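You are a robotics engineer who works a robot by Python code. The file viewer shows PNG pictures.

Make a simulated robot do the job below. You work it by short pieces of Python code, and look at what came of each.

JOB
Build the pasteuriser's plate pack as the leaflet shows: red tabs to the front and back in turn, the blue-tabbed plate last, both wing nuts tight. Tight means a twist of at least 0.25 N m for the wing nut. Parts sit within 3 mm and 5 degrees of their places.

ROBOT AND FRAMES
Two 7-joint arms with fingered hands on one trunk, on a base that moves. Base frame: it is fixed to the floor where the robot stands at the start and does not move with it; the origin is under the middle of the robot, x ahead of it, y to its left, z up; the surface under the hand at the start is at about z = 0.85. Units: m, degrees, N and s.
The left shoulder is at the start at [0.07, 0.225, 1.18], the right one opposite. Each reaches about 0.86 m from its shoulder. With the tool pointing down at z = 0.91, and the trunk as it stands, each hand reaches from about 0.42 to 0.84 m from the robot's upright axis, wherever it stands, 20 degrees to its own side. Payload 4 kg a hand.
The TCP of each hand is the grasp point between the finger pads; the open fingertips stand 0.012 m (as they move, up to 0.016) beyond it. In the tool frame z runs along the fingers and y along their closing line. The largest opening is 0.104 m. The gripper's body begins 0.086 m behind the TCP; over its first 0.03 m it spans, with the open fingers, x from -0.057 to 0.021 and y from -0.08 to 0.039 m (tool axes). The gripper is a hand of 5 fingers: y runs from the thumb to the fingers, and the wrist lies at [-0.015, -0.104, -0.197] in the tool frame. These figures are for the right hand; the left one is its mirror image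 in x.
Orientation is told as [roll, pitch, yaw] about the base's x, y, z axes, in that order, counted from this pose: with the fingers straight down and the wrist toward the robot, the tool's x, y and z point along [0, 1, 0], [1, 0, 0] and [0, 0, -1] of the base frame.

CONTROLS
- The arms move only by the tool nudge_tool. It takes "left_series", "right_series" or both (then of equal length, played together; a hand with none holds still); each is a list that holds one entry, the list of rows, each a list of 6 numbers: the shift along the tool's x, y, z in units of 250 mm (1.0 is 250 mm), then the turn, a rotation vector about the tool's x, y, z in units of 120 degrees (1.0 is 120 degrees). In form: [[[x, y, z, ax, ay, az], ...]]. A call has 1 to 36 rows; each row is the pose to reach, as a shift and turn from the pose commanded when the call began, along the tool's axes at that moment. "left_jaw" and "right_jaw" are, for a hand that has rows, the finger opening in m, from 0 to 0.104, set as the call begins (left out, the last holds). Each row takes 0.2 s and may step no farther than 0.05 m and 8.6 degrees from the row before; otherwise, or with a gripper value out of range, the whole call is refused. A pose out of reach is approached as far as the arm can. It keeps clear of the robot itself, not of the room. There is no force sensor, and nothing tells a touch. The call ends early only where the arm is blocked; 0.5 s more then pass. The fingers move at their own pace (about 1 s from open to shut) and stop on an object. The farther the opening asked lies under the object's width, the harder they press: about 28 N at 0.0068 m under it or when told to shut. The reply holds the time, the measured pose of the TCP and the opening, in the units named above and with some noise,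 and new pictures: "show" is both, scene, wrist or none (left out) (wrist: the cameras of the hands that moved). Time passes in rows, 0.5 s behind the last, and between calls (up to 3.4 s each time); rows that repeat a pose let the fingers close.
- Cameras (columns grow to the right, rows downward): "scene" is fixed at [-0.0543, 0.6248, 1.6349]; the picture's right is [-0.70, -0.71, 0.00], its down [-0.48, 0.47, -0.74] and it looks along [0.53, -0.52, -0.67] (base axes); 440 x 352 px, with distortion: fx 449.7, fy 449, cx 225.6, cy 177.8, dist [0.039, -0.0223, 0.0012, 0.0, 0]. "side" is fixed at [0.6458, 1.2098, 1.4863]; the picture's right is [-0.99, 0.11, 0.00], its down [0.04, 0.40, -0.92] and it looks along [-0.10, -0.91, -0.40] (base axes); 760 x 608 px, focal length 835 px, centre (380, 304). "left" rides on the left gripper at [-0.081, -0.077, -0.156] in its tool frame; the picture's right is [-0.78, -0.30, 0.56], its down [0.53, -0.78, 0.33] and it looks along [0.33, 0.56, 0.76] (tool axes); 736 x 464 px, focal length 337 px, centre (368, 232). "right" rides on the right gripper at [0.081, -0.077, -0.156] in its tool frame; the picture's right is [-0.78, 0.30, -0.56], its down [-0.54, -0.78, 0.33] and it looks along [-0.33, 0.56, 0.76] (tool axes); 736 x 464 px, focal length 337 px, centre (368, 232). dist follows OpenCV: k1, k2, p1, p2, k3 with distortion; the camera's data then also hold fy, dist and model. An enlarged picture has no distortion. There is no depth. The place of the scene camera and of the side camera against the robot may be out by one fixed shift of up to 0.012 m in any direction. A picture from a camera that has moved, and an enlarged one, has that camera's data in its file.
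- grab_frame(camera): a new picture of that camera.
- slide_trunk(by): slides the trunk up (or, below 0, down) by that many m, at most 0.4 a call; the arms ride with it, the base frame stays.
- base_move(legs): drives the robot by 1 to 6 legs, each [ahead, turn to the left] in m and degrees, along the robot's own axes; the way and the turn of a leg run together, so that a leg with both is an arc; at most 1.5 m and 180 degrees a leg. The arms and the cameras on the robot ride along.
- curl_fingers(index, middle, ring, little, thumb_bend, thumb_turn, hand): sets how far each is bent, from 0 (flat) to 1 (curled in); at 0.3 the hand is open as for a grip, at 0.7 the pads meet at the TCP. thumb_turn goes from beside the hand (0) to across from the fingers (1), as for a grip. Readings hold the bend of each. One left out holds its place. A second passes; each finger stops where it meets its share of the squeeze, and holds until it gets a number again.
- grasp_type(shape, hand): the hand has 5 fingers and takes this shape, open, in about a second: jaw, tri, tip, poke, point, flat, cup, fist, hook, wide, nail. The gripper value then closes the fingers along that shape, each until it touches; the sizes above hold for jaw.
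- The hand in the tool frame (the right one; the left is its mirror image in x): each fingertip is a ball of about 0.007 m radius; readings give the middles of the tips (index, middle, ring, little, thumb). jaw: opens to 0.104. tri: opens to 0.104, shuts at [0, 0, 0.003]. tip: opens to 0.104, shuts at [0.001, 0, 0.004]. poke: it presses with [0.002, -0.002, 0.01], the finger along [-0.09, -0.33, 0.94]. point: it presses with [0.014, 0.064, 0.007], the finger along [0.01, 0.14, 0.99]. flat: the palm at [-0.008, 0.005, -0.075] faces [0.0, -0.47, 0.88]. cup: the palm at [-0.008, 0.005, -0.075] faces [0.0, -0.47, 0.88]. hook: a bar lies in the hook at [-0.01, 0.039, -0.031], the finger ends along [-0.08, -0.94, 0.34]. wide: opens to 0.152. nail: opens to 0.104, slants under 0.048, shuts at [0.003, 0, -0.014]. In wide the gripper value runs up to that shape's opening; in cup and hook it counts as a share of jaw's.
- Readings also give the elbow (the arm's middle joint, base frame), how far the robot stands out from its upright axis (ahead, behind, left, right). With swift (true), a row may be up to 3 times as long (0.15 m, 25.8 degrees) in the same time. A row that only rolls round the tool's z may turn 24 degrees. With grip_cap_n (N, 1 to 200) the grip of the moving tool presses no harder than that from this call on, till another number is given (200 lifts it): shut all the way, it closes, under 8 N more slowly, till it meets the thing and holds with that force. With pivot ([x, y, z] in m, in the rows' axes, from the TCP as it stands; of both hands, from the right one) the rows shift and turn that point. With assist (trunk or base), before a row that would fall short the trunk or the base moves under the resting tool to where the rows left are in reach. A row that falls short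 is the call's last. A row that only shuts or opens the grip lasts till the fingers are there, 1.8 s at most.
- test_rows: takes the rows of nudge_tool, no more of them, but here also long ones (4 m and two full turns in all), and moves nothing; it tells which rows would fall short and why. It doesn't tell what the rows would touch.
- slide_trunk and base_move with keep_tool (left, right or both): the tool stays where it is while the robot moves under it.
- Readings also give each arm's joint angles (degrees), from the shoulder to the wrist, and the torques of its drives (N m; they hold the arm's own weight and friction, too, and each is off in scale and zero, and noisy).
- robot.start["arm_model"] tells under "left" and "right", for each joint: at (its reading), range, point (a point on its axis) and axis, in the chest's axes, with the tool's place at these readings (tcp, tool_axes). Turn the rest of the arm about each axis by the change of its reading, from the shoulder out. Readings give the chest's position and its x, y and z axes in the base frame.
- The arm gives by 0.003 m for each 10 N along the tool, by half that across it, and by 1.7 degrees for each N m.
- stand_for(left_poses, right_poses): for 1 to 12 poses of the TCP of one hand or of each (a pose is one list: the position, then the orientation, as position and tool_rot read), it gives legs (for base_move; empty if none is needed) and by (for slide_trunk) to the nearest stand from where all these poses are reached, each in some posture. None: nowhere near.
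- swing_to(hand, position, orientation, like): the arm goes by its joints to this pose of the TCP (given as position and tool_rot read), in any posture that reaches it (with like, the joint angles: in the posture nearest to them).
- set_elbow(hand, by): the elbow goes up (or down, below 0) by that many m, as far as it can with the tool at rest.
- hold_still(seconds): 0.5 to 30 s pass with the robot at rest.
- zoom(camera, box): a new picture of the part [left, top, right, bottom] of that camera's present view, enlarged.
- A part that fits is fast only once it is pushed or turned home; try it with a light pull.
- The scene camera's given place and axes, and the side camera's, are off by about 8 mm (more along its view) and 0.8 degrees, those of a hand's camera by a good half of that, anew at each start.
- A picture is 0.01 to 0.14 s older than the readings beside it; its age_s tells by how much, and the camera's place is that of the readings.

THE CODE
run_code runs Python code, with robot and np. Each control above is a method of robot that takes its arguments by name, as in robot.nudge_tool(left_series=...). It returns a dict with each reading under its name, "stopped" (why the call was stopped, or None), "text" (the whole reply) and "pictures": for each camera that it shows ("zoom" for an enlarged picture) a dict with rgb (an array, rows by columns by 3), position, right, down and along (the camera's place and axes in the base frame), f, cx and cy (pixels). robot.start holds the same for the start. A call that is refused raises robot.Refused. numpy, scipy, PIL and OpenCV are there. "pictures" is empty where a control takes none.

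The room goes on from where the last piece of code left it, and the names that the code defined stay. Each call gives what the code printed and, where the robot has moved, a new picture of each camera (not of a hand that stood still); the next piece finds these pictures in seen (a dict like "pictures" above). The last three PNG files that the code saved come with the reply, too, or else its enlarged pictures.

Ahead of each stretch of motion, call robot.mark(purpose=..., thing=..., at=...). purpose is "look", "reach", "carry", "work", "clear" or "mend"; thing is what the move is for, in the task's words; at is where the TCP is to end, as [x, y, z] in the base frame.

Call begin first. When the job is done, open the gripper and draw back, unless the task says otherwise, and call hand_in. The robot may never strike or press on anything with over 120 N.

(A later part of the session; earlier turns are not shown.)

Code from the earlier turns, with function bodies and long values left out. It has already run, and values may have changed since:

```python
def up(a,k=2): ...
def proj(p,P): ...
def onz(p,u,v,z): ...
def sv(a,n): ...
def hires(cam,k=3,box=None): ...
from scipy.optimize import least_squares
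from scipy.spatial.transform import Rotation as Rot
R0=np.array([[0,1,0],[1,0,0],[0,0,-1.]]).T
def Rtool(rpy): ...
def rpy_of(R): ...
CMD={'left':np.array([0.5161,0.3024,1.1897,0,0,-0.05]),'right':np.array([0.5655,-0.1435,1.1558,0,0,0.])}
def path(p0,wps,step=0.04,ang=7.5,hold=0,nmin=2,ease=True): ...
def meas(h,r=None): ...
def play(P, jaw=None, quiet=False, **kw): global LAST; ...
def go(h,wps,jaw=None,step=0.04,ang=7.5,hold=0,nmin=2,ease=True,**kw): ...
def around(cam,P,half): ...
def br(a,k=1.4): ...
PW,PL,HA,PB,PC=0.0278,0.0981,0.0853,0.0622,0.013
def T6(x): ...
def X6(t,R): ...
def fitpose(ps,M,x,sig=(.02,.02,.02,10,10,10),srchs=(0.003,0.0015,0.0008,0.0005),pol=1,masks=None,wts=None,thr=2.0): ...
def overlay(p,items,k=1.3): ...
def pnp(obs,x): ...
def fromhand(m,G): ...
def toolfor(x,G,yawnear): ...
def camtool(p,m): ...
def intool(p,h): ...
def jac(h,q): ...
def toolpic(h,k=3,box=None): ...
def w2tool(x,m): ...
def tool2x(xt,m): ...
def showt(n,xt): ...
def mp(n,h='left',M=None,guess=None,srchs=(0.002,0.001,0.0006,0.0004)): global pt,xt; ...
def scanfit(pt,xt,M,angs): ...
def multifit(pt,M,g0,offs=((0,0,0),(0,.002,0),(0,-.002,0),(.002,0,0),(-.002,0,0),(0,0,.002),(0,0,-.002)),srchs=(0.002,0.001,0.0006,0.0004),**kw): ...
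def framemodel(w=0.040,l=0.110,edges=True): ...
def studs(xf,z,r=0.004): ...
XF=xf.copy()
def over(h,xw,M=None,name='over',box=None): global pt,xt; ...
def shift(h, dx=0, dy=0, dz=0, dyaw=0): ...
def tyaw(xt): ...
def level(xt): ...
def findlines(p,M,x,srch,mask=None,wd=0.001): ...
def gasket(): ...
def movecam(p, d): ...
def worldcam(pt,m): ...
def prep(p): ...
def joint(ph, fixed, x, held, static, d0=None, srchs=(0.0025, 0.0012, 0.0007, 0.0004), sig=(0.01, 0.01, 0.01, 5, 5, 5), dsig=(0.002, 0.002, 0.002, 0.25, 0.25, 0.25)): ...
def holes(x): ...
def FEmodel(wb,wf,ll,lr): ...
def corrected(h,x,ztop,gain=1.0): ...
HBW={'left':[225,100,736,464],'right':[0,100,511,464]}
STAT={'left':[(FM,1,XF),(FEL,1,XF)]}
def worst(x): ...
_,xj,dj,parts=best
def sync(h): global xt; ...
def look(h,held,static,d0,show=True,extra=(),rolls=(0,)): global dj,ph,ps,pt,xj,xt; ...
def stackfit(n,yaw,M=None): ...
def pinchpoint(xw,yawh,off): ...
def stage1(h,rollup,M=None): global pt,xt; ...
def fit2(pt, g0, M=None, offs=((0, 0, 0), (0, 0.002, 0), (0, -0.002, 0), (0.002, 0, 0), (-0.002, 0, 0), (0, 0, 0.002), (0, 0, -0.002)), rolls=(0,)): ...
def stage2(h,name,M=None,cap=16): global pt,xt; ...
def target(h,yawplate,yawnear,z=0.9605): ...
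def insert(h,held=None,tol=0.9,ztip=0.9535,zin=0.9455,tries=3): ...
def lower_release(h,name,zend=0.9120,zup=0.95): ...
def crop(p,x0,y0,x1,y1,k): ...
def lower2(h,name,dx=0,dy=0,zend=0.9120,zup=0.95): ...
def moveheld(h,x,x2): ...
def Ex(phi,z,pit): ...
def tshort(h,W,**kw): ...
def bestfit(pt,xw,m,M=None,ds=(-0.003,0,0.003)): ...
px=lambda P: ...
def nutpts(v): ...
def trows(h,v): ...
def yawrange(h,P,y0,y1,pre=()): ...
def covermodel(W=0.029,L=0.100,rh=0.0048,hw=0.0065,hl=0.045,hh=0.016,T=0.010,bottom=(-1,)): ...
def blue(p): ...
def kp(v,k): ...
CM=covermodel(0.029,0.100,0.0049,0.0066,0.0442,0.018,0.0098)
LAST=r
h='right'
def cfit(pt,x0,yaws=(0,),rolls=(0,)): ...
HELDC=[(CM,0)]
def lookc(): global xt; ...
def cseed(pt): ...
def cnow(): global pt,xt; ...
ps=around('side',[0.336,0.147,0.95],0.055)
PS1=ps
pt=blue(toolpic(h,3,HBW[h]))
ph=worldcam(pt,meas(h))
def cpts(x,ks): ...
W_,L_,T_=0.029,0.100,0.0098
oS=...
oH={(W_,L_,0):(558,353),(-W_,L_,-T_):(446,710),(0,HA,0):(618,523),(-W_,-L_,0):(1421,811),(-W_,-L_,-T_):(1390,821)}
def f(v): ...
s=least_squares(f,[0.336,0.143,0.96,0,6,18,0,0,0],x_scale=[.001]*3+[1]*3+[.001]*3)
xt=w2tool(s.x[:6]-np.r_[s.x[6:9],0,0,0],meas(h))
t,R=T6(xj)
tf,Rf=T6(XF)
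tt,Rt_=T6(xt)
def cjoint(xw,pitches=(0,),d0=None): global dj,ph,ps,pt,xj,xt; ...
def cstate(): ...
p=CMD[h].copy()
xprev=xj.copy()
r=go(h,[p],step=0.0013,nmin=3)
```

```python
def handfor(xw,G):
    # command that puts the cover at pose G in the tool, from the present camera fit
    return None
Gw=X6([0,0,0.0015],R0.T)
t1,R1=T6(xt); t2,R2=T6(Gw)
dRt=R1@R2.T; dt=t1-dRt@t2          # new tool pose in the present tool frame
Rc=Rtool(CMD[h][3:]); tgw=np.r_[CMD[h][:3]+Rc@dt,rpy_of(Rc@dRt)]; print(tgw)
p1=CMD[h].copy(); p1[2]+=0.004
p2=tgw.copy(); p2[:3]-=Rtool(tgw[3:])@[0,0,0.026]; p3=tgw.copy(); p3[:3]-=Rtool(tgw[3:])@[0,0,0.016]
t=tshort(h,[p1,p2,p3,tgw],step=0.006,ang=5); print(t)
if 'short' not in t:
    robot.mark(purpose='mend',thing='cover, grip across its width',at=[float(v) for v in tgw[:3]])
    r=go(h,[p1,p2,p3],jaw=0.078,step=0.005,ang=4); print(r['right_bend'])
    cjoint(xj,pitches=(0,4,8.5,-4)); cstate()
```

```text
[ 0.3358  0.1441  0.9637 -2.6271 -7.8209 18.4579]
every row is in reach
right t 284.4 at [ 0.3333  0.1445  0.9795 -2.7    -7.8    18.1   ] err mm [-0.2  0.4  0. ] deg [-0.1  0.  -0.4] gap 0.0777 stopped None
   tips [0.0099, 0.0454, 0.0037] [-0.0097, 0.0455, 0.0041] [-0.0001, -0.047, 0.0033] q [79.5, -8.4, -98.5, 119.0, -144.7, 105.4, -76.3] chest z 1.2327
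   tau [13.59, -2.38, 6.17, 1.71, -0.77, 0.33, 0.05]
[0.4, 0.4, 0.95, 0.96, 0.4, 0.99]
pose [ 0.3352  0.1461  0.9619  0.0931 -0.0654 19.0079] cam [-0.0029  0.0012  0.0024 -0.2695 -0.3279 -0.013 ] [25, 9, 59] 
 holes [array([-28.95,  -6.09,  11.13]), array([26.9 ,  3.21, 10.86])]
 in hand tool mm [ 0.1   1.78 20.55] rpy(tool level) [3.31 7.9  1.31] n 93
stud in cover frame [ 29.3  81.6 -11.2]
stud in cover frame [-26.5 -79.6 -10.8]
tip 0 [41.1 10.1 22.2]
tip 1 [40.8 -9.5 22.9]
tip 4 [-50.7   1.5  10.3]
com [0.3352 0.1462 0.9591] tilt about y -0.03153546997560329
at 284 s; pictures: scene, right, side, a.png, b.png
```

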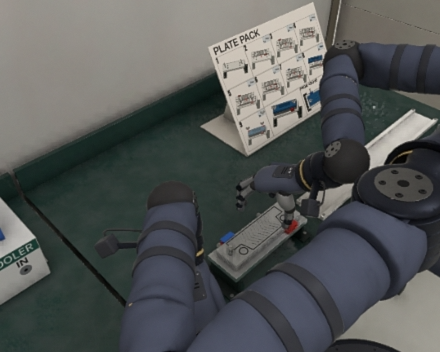

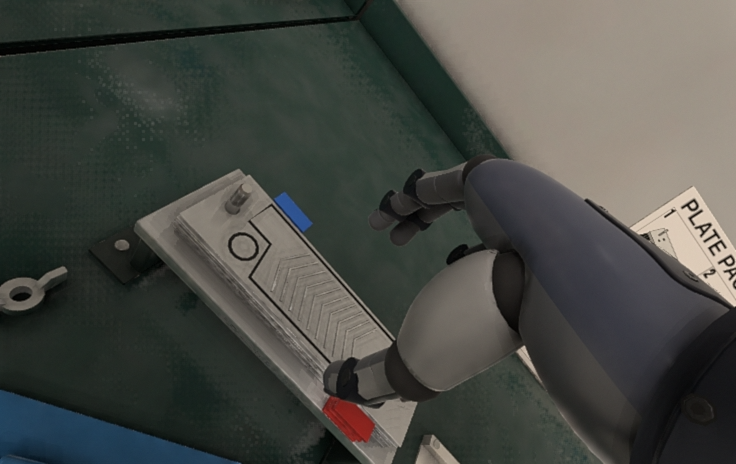

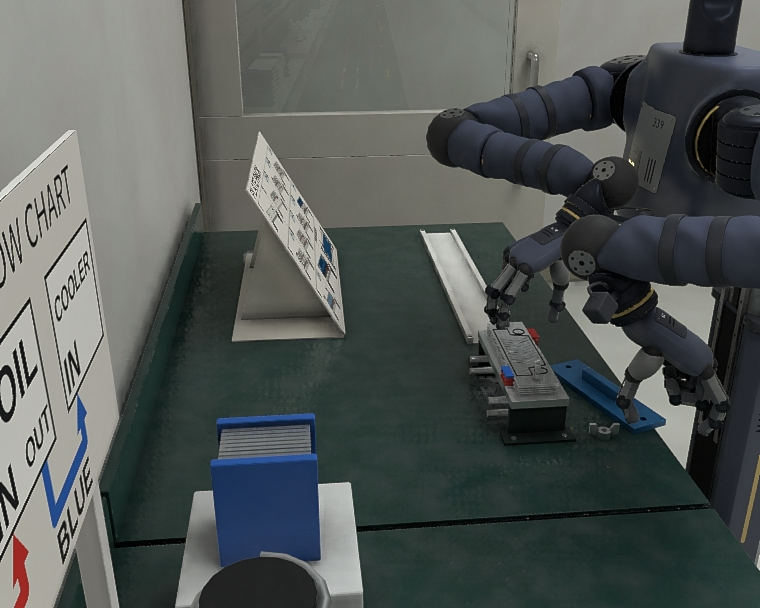

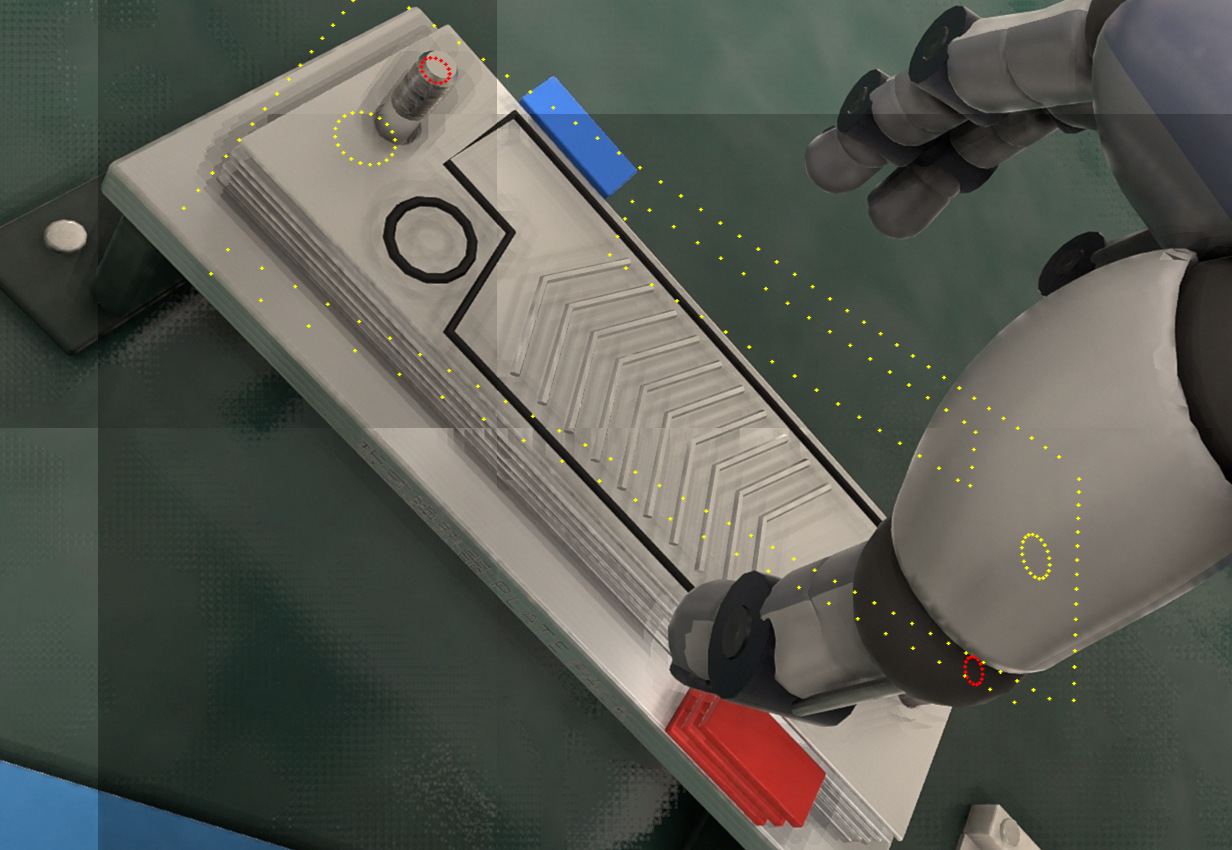

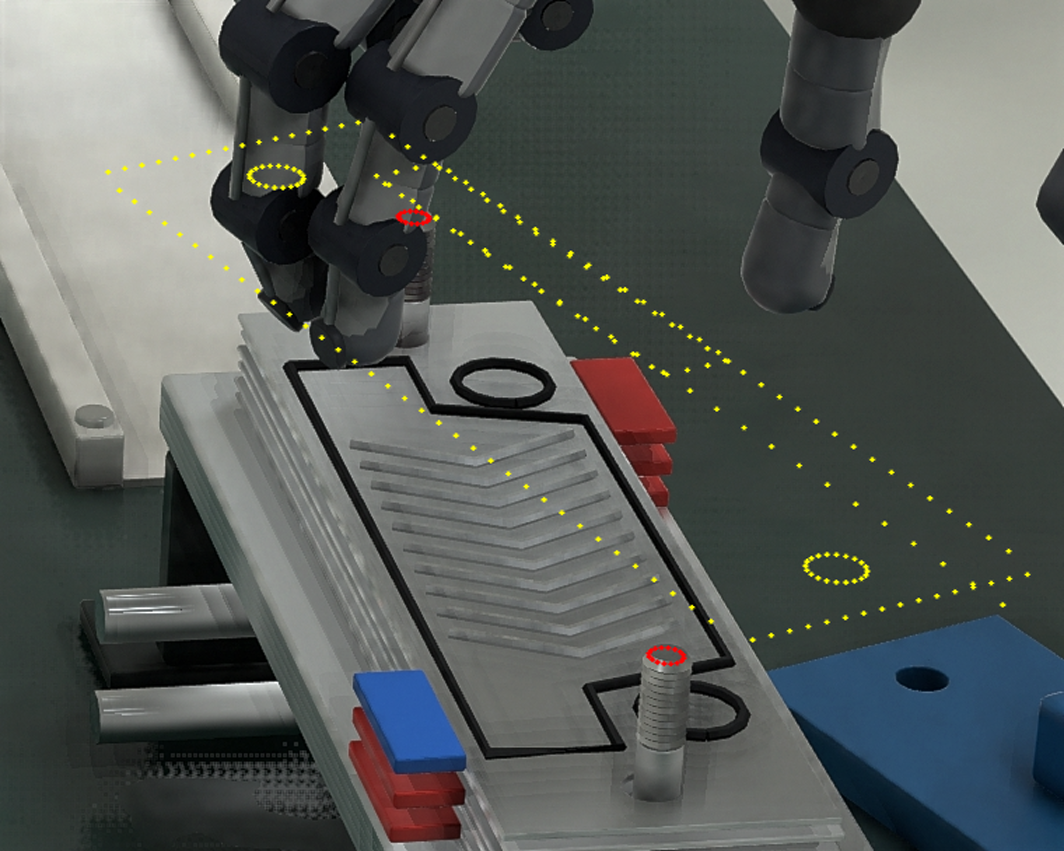

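```python
KS=around('side',[0.225,0.17,0.86],0.11); sv(up(br(KS['rgb']),1.6),'a.png')
z=hires('right',2,[0,250,400,464]); KR=worldcam(intool(z,'right'),meas('right')); sv(br(z['rgb'],1.4),'b.png')
z=robot.grab_frame(camera='left')['pictures']['left']; sv(br(z['rgb'],1.4),'c.png')
```

```text
at 284 s; pictures: a.png, b.png, c.png
```

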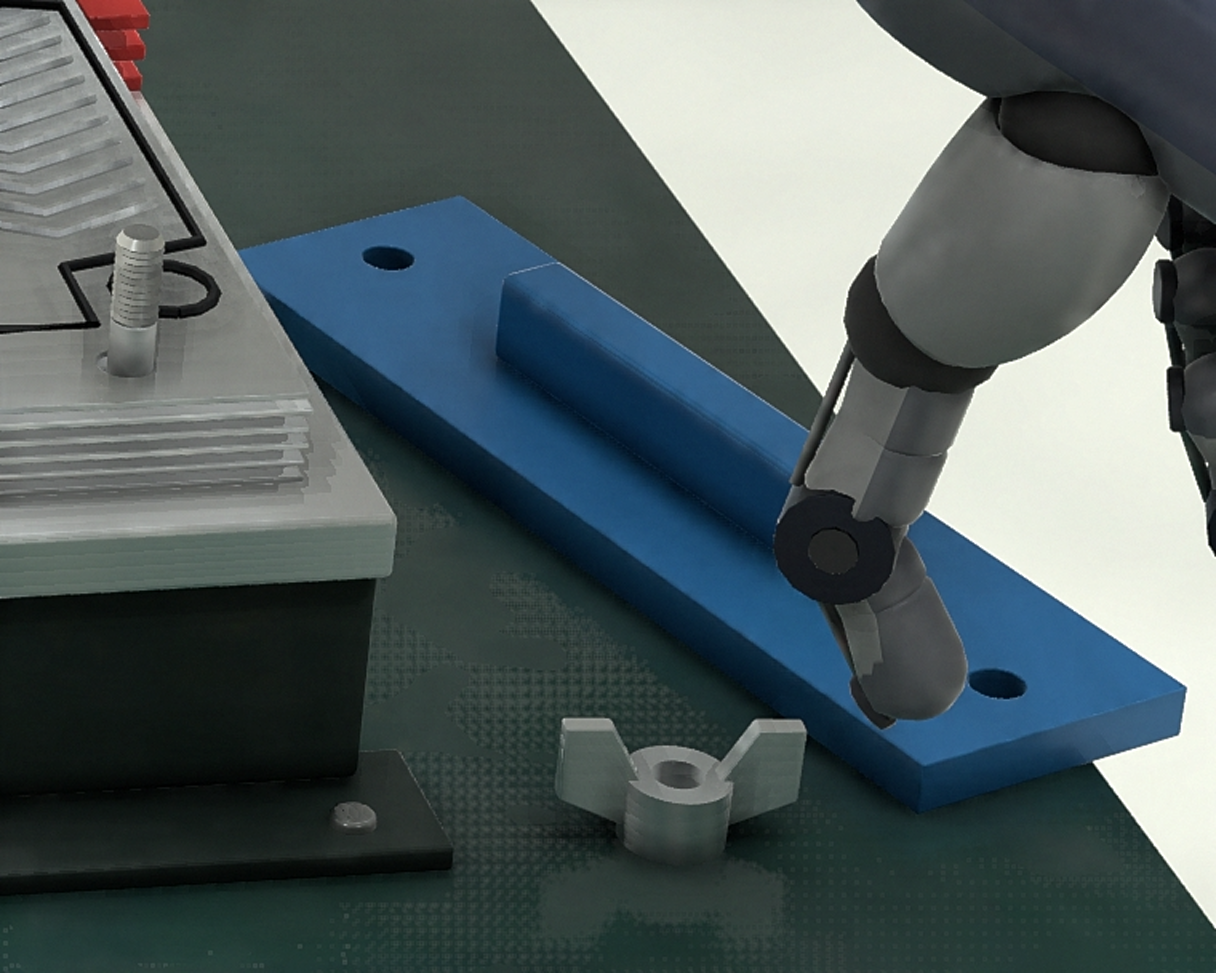

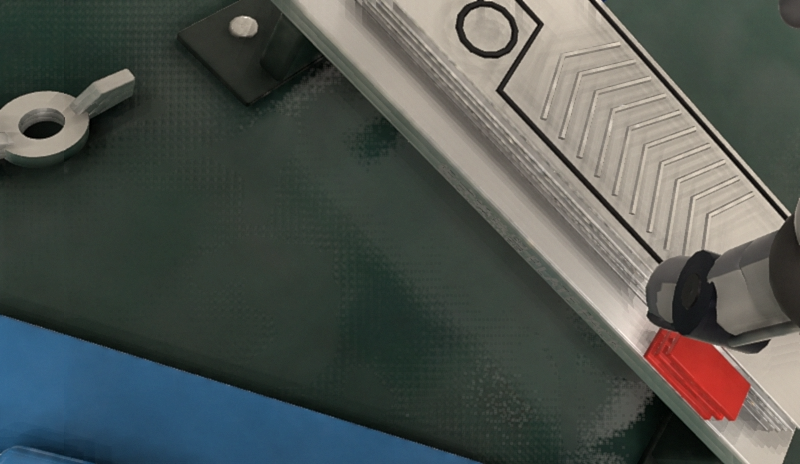

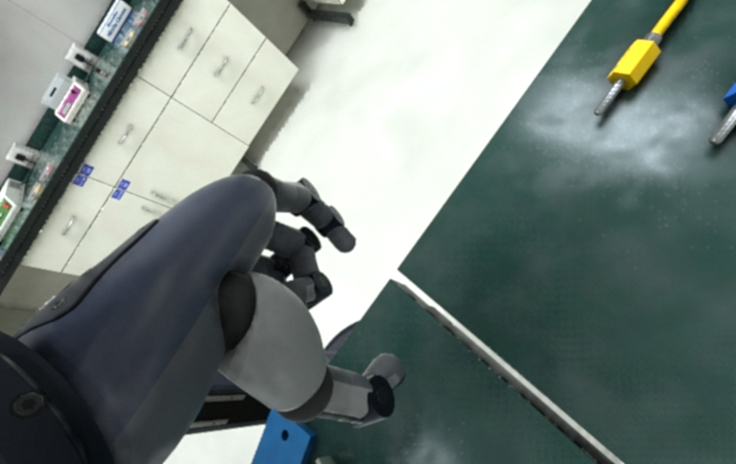

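```python
g=lambda u,v,z: onz(KS,u/1.6,v/1.6,z)
a,b=g(998,684,0.8595),g(388,258,0.8595); print(a,b,np.linalg.norm(a-b))
yw=np.degrees(np.arctan2(*(a-b)[1::-1]))-90; cen=(a+b)/2; print(cen,yw)
xK=fitpose([blue(KS),blue(KR)],CM,[*cen,0,0,yw],pol=0,thr=1.2,sig=(.01,.01,.001,.2,.2,5),srchs=(0.002,0.001,0.0005)); print(xK,fitpose.n)
print('edge',g(532,0,0.8495),g(1216,928,0.8495))
print('nut',g(678,774,0.8613),g(585,720,0.8714),g(778,722,0.8714))
sv(up(overlay(KS,[(CM,xK,(255,255,0))],1.3),1.4),'a.png')
P=xK[:3].copy()
for yw in (xK[5],xK[5]+180,xK[5]-180):
  for dz in (0,0.07,0.13,0.2):
    print('R',round(yw),dz,tshort('right',[[0.30,0.147,1.0-dz,0,0,xK[5]+(yw-xK[5])*0.5],[P[0],P[1],0.95-dz,0,0,yw],[P[0],P[1],0.86-dz,0,0,yw]],step=0.04,ang=8.4)[:200])
```

```text
[0.1804 0.2412 0.8595] [0.2377 0.0804 0.8595] 0.17070638080353967
[0.209  0.1608 0.8595] 19.620645267430206
[ 0.2094  0.1613  0.8597 -0.0723 -0.0566 19.5655] 135
edge [ 0.1659 -0.046   0.8495] [0.1663 0.3023 0.8495]
nut [0.2461 0.2659 0.8613] [0.2624 0.2634 0.8714] [0.2305 0.2673 0.8714]
R 20 0 right hand would fall short: row 4, 5, 6, 7, 8, 9 (row 4: the arm would meet the robot's body; short by 0.037 m and 0.0 degrees; the last pose is in reach with the trunk moved by 0.05 m; with assist t
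R 20 0.07 right hand would fall short: row 4, 5, 6, 7, 8, 9 (row 4: the arm would meet the robot's body; short by 0.025 m and 0.0 degrees; another posture of the arm reaches the last pose; with assist the robot
R 20 0.13 right hand would fall short: row 5, 6, 7, 8, 9, 10 (row 5: the arm would meet the robot's body; short by 0.016 m and 0.0 degrees; another posture of the arm reaches the last pose; with assist the robo
R 20 0.2 right hand would fall short: row 9, 10, 11, 12 (row 9: the arm would meet the robot's body; short by 0.009 m and 0.0 degrees; another posture of the arm reaches the last pose; with assist the robot lo
R 200 0 right hand would fall short: row 12, 16, 17, 18, 19, 20, 21, 22, 23, 24, 25, 26 (row 12: the arm would meet the robot's body; short by 0.003 m and 5.0 degrees; the last pose is in reach with the trunk
R 200 0.07 right hand would fall short: row 16, 17, 18, 19, 20, 21, 22, 23, 24, 25, 26 (row 16: the arm would meet the robot's body; short by 0.01 m and 10.0 degrees; the last pose is in reach with the trunk mov
R 200 0.13 right hand would fall short: row 15, 16, 17, 18, 19, 20, 21, 22, 23, 24, 25, 26 (row 15: the arm would meet the robot's body; short by 0.004 m and 4.0 degrees; the last pose is in reach with the trunk
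R 200 0.2 right hand would fall short: row 15, 16, 17, 18, 19, 20, 21, 22, 23, 24, 25, 26 (row 15: the arm would meet the robot's body; short by 0.01 m and 11.0 degrees; the last pose is in reach with the trunk
R -160 0 right hand would fall short: row 7, 8, 9, 10, 11, 12, 13, 14, 15, 16, 17, 18, 19, 20, 21, 22, 23, 24, 25, 26 (row 7: the arm would meet the robot's body; short by 0.004 m and 9.0 degrees; the last pos
R -160 0.07 right hand would fall short: row 7, 8, 9, 10, 11, 12, 13, 14, 15, 16, 17, 18, 19, 20, 21, 22, 23, 24, 25, 26 (row 7: the arm would meet the robot's body; short by 0.006 m and 9.0 degrees; the last pos
R -160 0.13 right hand would fall short: row 7, 8, 9, 10, 11, 12, 13, 14, 15, 16, 17, 18, 19, 20, 21, 22, 23, 24, 25, 26 (row 7: the arm would meet the robot's body; short by 0.011 m and 8.0 degrees; the last pos
R -160 0.2 right hand would fall short: row 7, 8, 9, 10, 11, 12, 13, 14, 15, 16, 17, 18, 19, 20, 21, 22, 23, 24, 25, 26 (row 7: the arm would meet the robot's body; short by 0.016 m and 8.0 degrees; the last pos
at 284 s; pictures: scene, side, a.png
```

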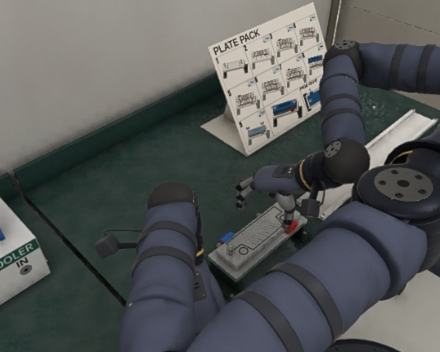

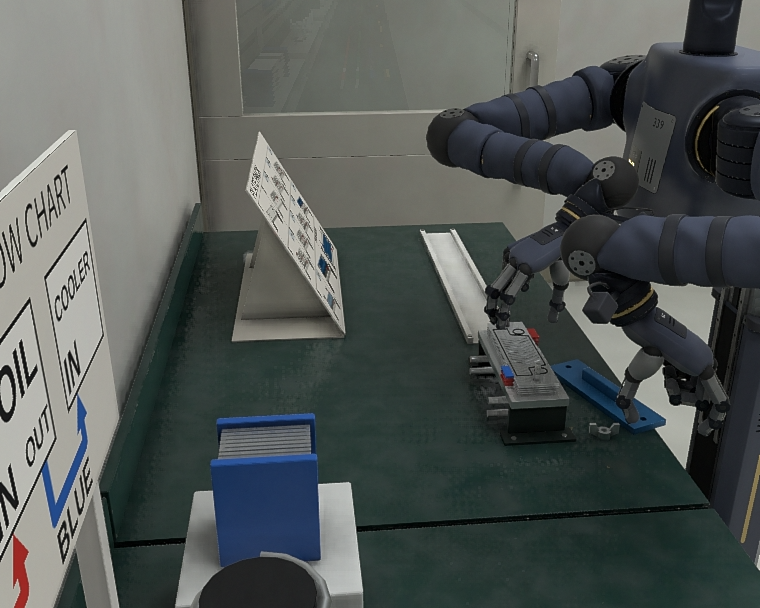

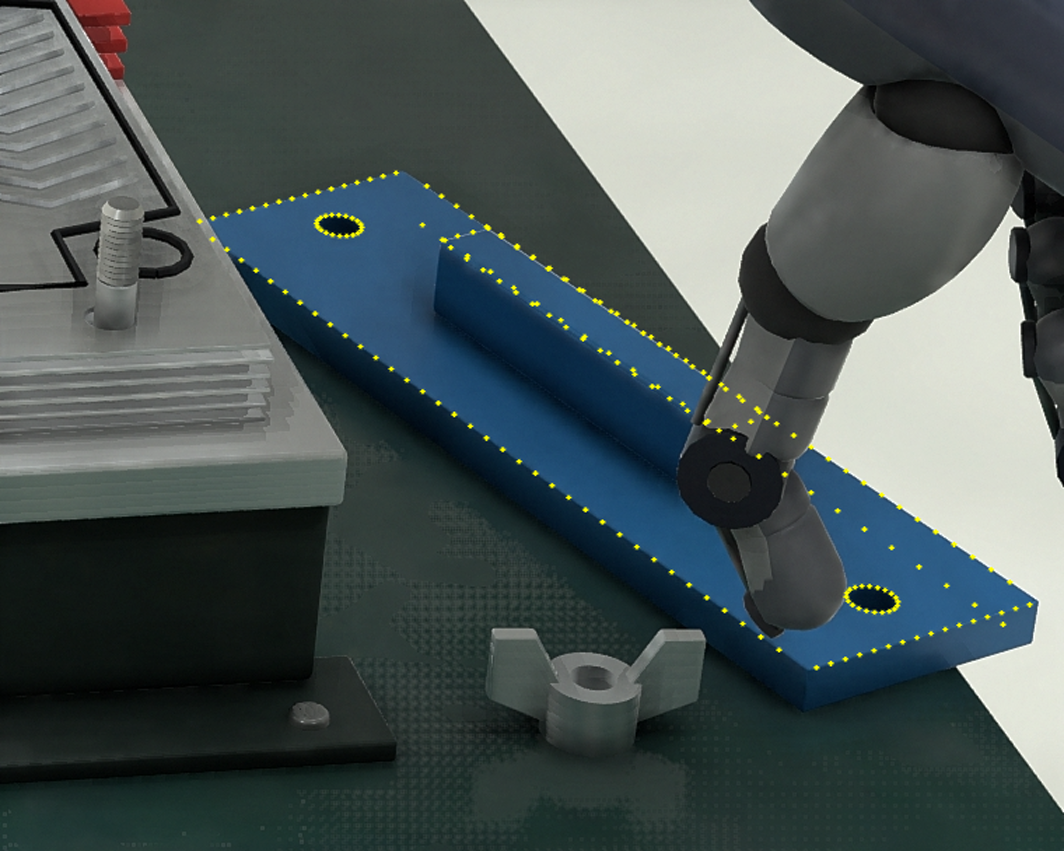

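```python
for dz in (0,0.05,0.1,0.15):
    W=[[0.23,0.32,0.965-dz,0,0,-185],[0.2094,0.175,0.92-dz,0,0,-162],[0.2094,0.1613,0.872-dz,0,0,-160.4],[0.2094,0.1613,0.92-dz,0,0,-160.4],[0.25,0.155,0.995-dz,0,0,-168],[0.336,0.145,0.99-dz,0,0,-180],[0.336,0.145,0.95-dz,0,0,-180]]
    print(dz,tshort('left',W,step=0.03)[:230])
for yw in (0,-10,-20,-30):
    W=[[0.36,0.08,1.01,0,-3,10],[0.43,-0.17,1.02,0,0,0],[0.51,-0.46,0.98,0,0,yw*0.7],[0.59,-0.563,0.91,0,0,yw],[0.60,-0.561,0.86,0,0,yw]]
    print(yw,tshort('right',W,step=0.045)[:230])
```

```text
0 left hand would fall short: row 10, 11, 12, 13, 14, 15 (row 10: the arm would meet the other arm; short by 0.013 m and 1.0 degrees; another posture of the arm reaches the last pose; with assist the robot looks for a place from whi
0.05 left hand would fall short: row 10, 11, 12, 13, 14, 15, 16, 17, 18, 19, 20, 21, 22 (row 10: the arm would meet the other arm; short by 0.018 m and 2.0 degrees; another posture of the arm reaches the last pose; with assist the robo
0.1 left hand would fall short: row 14, 15, 16, 17, 18, 19, 20, 21, 22, 23 (row 14: the arm would meet the other arm; short by 0.019 m and 0.0 degrees; the last pose is in reach with the trunk moved by -0.05 m; with assist the robot l
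0.15 left hand would fall short: row 17, 18, 19, 20, 21, 22, 23, 24 (row 17: the arm would meet the other arm; short by 0.021 m and 1.0 degrees; the last pose is in reach with the trunk moved by 0.05 m; with assist the robot looks for 
0 right hand would fall short: row 18, 19, 20, 21 (row 18: joint 7 at its end (1 is at the shoulder); short by 0.023 m and 1.0 degrees; another posture of the arm reaches the last pose; with assist the robot looks for a place from w
-10 every row is in reach
-20 every row is in reach
-30 every row is in reach
at 284 s; pictures: scene, side
```

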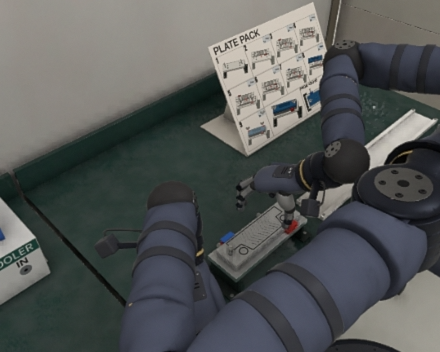

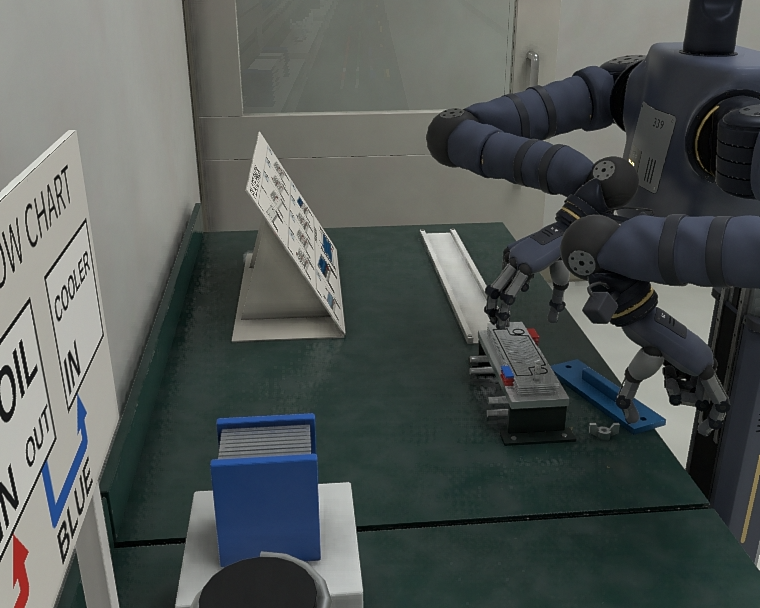

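```python
W=[[0.35,0.11,1.005,-1,-4,13],[0.43,-0.17,1.02,0,0,0],[0.51,-0.46,0.985,0,0,-9],[0.575,-0.565,0.945,0,0,-12]]
robot.mark(purpose='clear',thing='cover',at=[0.575,-0.565,0.945])
go('right',W,jaw=0.045,step=0.045)
for dz in (0,0.05,0.1,0.15):
    W=[[0.23,0.32,0.965-dz,0,0,-185],[0.2094,0.175,0.92-dz,0,0,-162],[0.2094,0.1613,0.872-dz,0,0,-160.4],[0.2094,0.1613,0.92-dz,0,0,-160.4],[0.25,0.155,0.995-dz,0,0,-168],[0.336,0.145,0.99-dz,0,0,-180],[0.336,0.145,0.95-dz,0,0,-180]]
    print(dz,tshort('left',W,step=0.03)[:230])
```

```text
right t 288.8 at [  0.5782  -0.5668   0.9464  -0.1      0.1    -11.9   ] err mm [ 3.2 -1.8  1.4] deg [-0.1  0.1  0.1] gap 0.0441 stopped None
   tips [0.0097, 0.03, 0.0037] [-0.0091, 0.0291, 0.004] [0.0003, -0.03, 0.0034] q [81.5, 75.4, -95.2, 75.5, -99.7, 40.7, -162.0] chest z 1.2327
   tau [11.86, 3.05, 6.77, 0.23, -0.35, -0.87, 0.13]
0 every row is in reach
0.05 every row is in reach
0.1 every row is in reach
0.15 every row is in reach
at 289 s; pictures: scene, right, side
```

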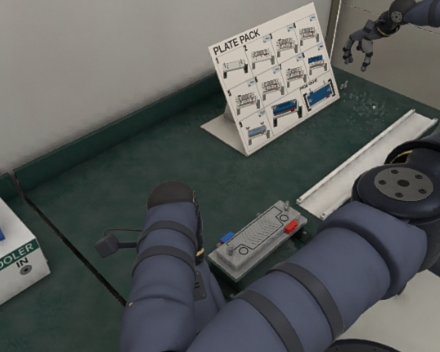

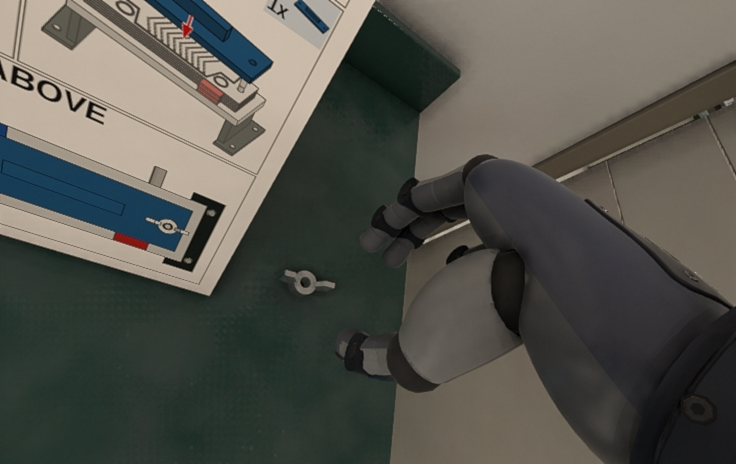

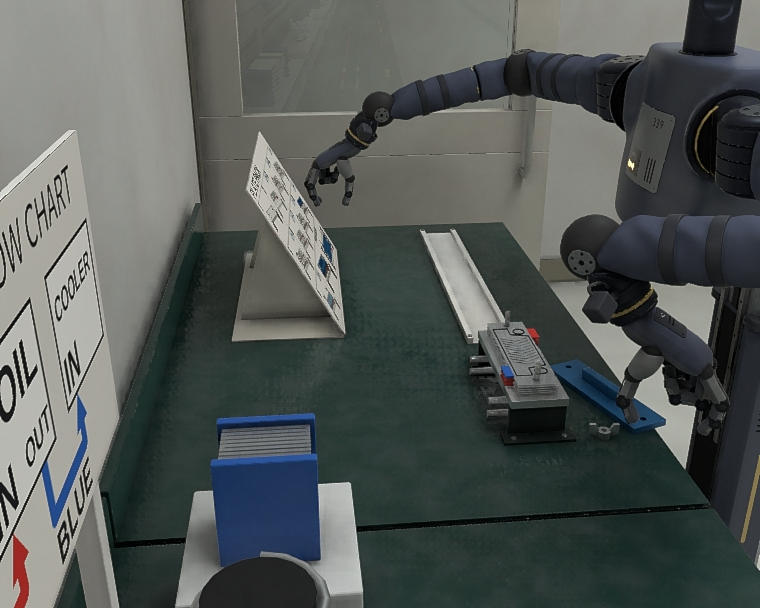

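```python
h='left'
robot.mark(purpose='mend',thing='cover',at=[0.2094,0.1613,0.872])
r=robot.grasp_type(shape='tri',hand='left'); LAST=r; print(r['left_fingertips'])
W=[[0.228,0.31,0.962,0,0,-185],[0.2094,0.175,0.915,0,0,-163],[0.2094,0.159,0.888,0,0,-160.4]]
r=go(h,W,jaw=0.032,step=0.032,grip_cap_n=200)
CML=covermodel(0.029,0.100,0.0049,0.0066,0.0442,0.018,0.0098,bottom=(1,))
pt=blue(toolpic(h,3,HBW[h])); xt=multifit(pt,CML,w2tool(xK,meas(h)),pol=0,thr=1.2,offs=[(a,b,c) for a in(-.003,0,.003) for b in(-.002,.002) for c in(-.002,.001)]); showt('over',xt); print(tool2x(xt,meas(h)))
sv(overlay(pt,[(CML,xt,(255,255,0))],1.4),'a.png')
```

```text
[[-0.0083, 0.0578, 0.0033], [0.0083, 0.0549, 0.0038], [0.0251, -0.0081, -0.0551], [0.0362, -0.0088, -0.0618], [-0.0009, -0.0591, 0.0021]]
left t 292.8 at [   0.208     0.1588    0.8879    0.        0.2    -160.5   ] err mm [-1.4 -0.2 -0.1] deg [ 0.   0.2 -0.1] gap 0.0328 stopped None
   tips [-0.0079, 0.0236, 0.004] [0.0098, 0.0225, 0.0043] [0.0003, -0.0235, 0.0025] q [74.0, 53.2, -106.2, 134.7, 99.9, -70.2, -85.4] chest z 1.2266
   tau [8.6, 0.69, 3.59, 2.75, 0.34, 0.11, -0.04]
over tool mm [ 2.64 -2.06 27.34] rpy(tool level) [  -0.33    0.27 -179.75] n 124
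[ 0.2109  0.157   0.8606 -0.3306  0.071  19.7513]
at 293 s; pictures: scene, left, side, a.png
```

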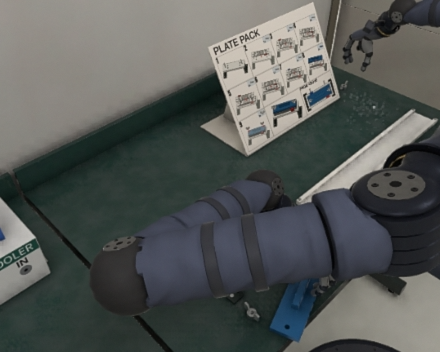

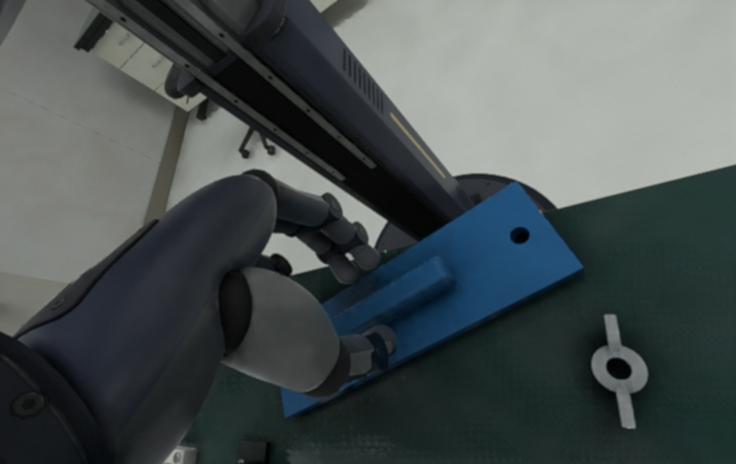

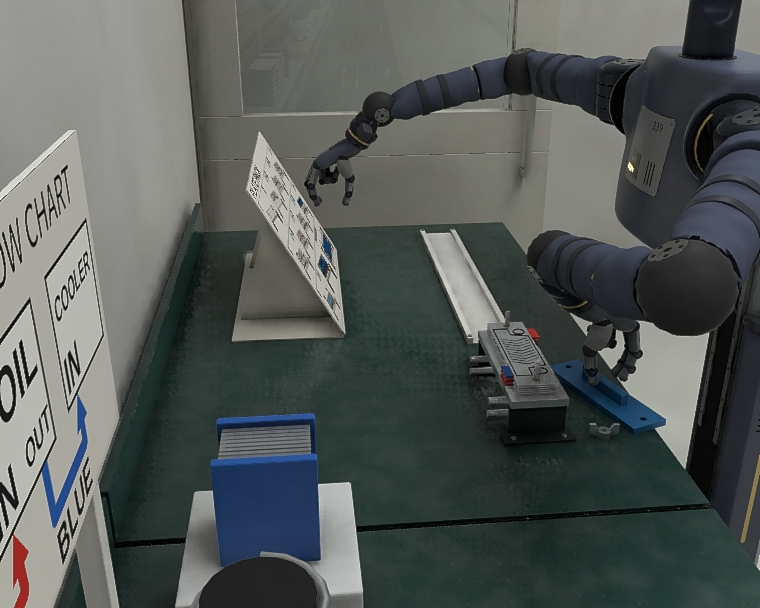

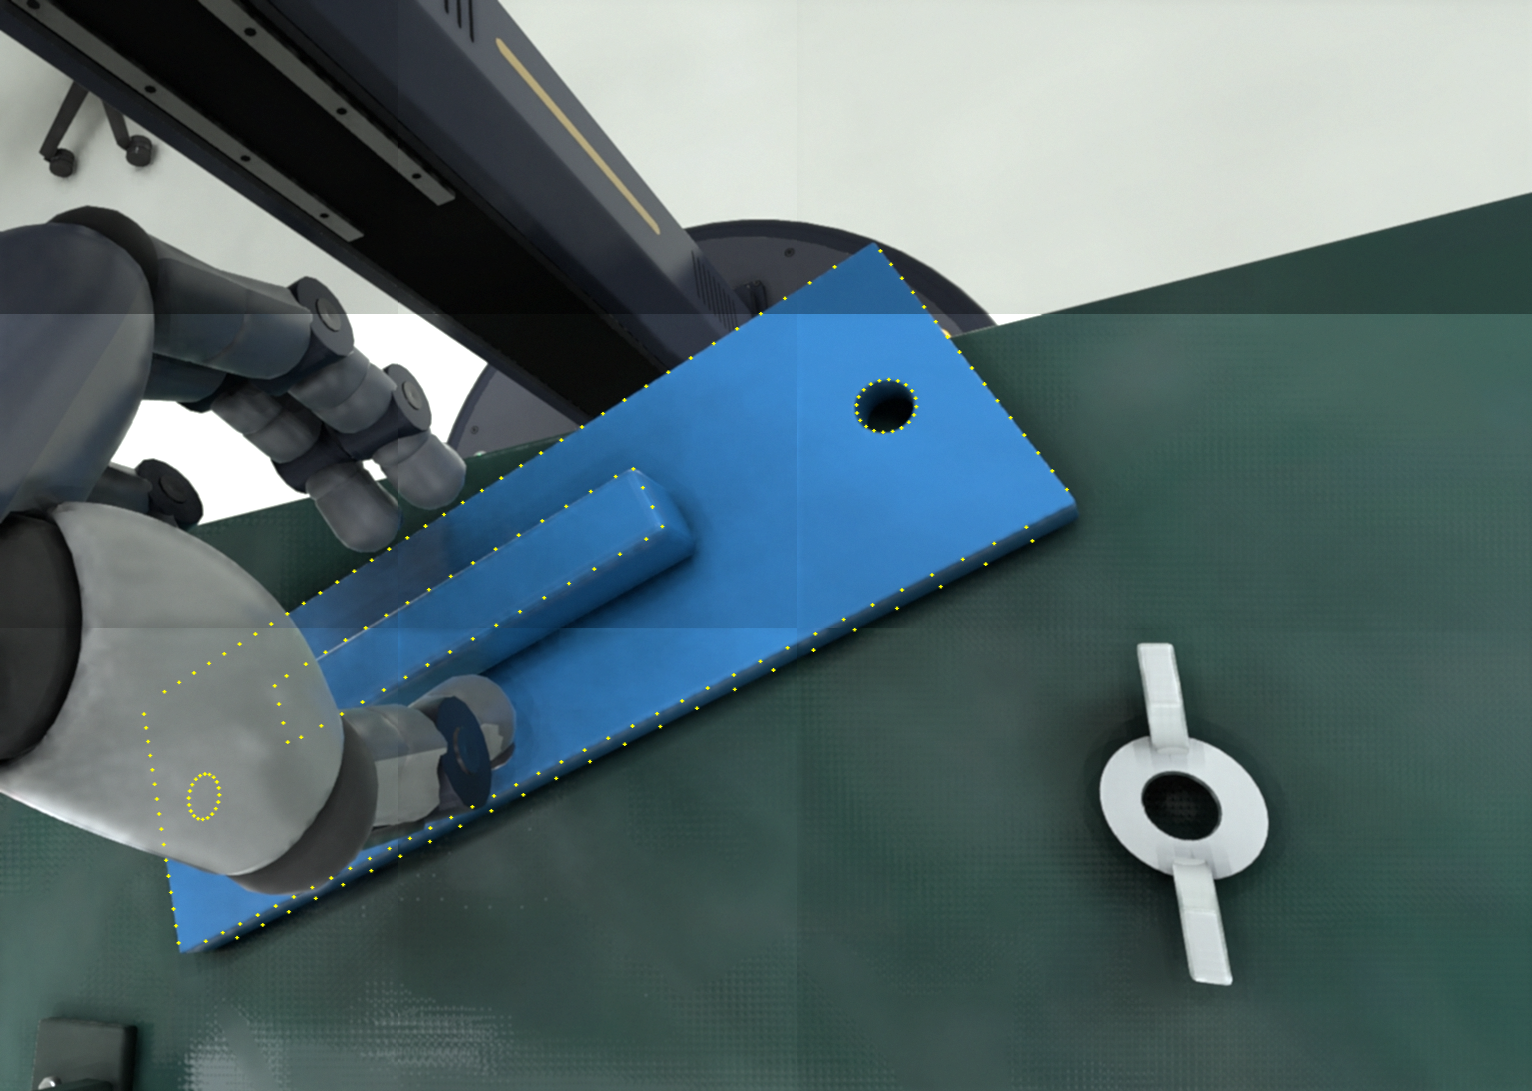

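```python
NUTPIC=(worldcam(pt,meas(h)),tool2x(xt,meas(h)))
p=shift(h,xt[0]-0.0005,xt[1],xt[2]-0.0128,0.25)
go(h,[p],step=0.007)
r=go(h,[p],jaw=0.0,grip_cap_n=13,nmin=1); print(r['left_fingertips'])
def cfitL(pt,x0,yaws=(0,),rolls=(0,),dxs=(0,)):
    best=None; t,R=T6(x0)
    for dx in dxs:
     for yw in yaws:
      for rl in rolls:
        y=fitpose([pt],CML,X6(t+[dx,0,0],R@Rot.from_euler('xyz',[rl,0,yw],degrees=True).as_matrix()),pol=0,thr=1.2,srchs=(0.003,0.0015,0.0008,0.0004))
        if best is None or fitpose.n>best[0]: best=(fitpose.n,y)
    fitpose.n=best[0]; return best[1]
g0=xt.copy(); g0[:3]=[0.0005,0,0.0128]; pt=blue(toolpic(h,3,HBW[h])); xt=cfitL(pt,g0,yaws=(0,-2,2)); showt('gripped',xt)
if fitpose.n>90 and 0.004<r['left_finger_gap']<0.014:
    p=CMD[h].copy(); p[2]+=0.02; p[0]+=0.004
    r=go(h,[p],step=0.008); print(r['left_fingertips'])
    pt=blue(toolpic(h,3,HBW[h])); xt=cfitL(pt,xt,yaws=(0,-3,3,-6,6),rolls=(0,-2,2)); showt('lifted',xt)
sv(overlay(pt,[(CML,xt,(255,255,0))],1.4),'a.png')
```

```text
left t 294.1 at [   0.211     0.1595    0.8714    0.1       0.1    -160.1   ] err mm [-1.1  1.8 -2.1] deg [0.1 0.1 0.1] gap 0.0328 stopped None
   tips [-0.0079, 0.0236, 0.004] [0.0098, 0.0225, 0.0043] [0.0003, -0.0235, 0.0025] q [72.2, 52.7, -106.9, 132.7, 98.4, -69.2, -86.5] chest z 1.2267
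   tau [8.98, 0.79, 3.68, 2.57, 0.39, -0.08, -0.03]
left t 295.0 at [   0.2107    0.1594    0.8718    0.1       0.1    -160.1   ] err mm [-1.4  1.7 -1.7] deg [0.1 0.1 0.1] gap 0.014 stopped None
   tips [-0.0089, 0.0142, 0.0045] [0.0089, 0.0132, 0.005] [-0.0001, -0.0142, 0.0032] q [72.2, 52.7, -106.9, 132.8, 98.4, -69.2, -86.4] chest z 1.2267
   tau [9.44, 0.35, 3.7, 2.23, 0.07, -0.04, 0.06]
[[-0.0089, 0.0142, 0.0045], [0.0089, 0.0132, 0.005], [0.0251, -0.0081, -0.0551], [0.0362, -0.0088, -0.0618], [-0.0001, -0.0142, 0.0032]]
gripped tool mm [ 1.36  0.35 12.94] rpy(tool level) [ -0.2    0.19 179.73] n 111
at 295 s; pictures: scene, left, side, a.png
```

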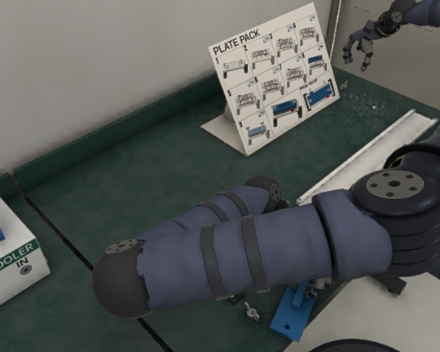

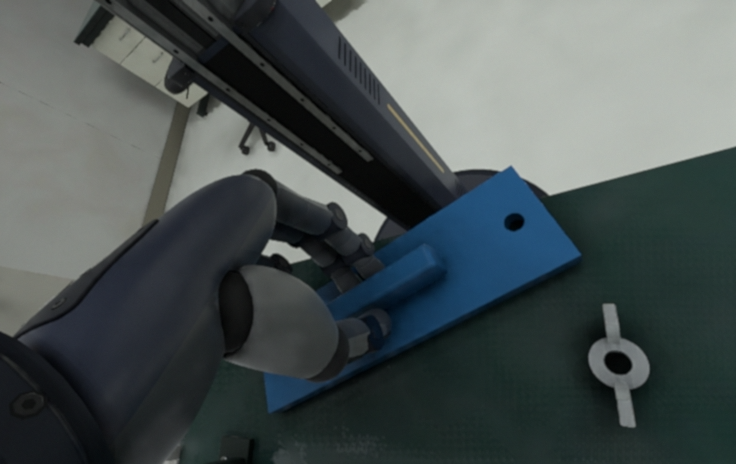

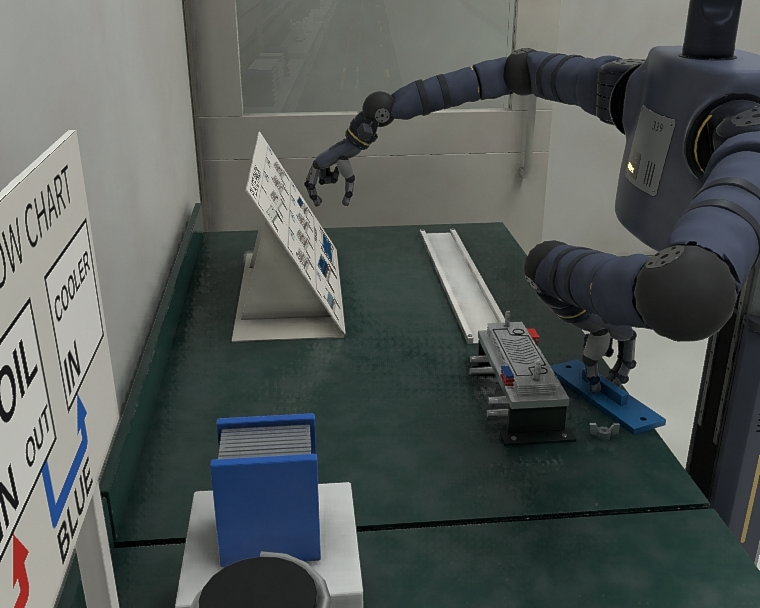

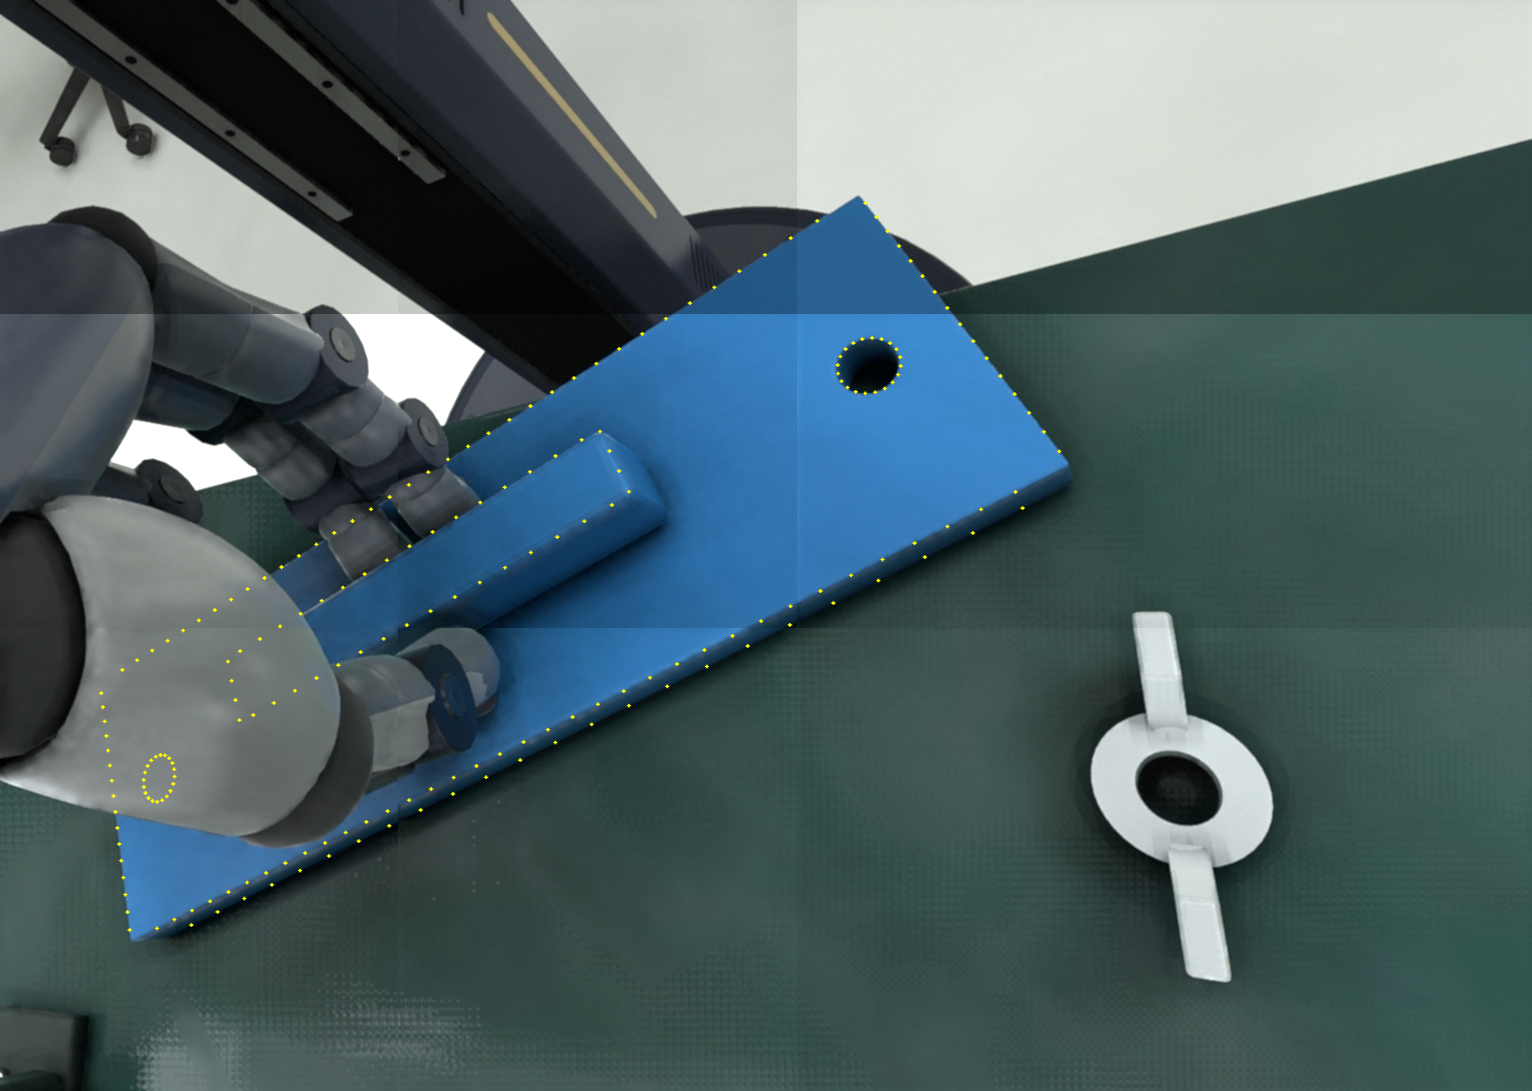

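```python
c=CMD[h].copy(); p=c.copy(); p[2]+=0.016; p[0]+=0.003
v=np.vstack([c,c,path(c,[p],0.006)])
r=play({h:v}); print(r['left_fingertips'],r['left_bend'])
pt=blue(toolpic(h,3,HBW[h])); xt=cfitL(pt,xt,yaws=(0,-3,3,-6,6),rolls=(0,-2,2)); showt('lifted',xt); print(tool2x(xt,meas(h)))
sv(overlay(pt,[(CML,xt,(255,255,0))],1.4),'a.png')
```

```text
left t 296.8 at [   0.2146    0.1583    0.8876    0.1       0.2    -160.    ] err mm [-0.5  0.6 -1.9] deg [0.1 0.2 0.2] gap 0.0105 stopped None
   tips [-0.0095, 0.0124, 0.003] [0.0089, 0.0106, 0.004] [0.0002, -0.0117, 0.0032] q [73.9, 53.1, -105.3, 133.7, 100.7, -70.6, -85.8] chest z 1.2266
   tau [9.5, -0.37, 4.29, 3.04, 0.76, 0.0, 0.04]
[[-0.0095, 0.0124, 0.003], [0.0089, 0.0106, 0.004], [0.025, -0.0051, -0.0652], [0.037, -0.0058, -0.0706], [0.0002, -0.0117, 0.0032]] [0.67, 0.66, 1.0, 1.0, 0.66, 1.0]
lifted tool mm [ 1.05 -0.31 12.79] rpy(tool level) [   0.52   -0.54 -178.98] n 113
[ 0.2153  0.1574  0.8748  0.4192 -0.7336 21.0167]
at 297 s; pictures: scene, left, side, a.png
```

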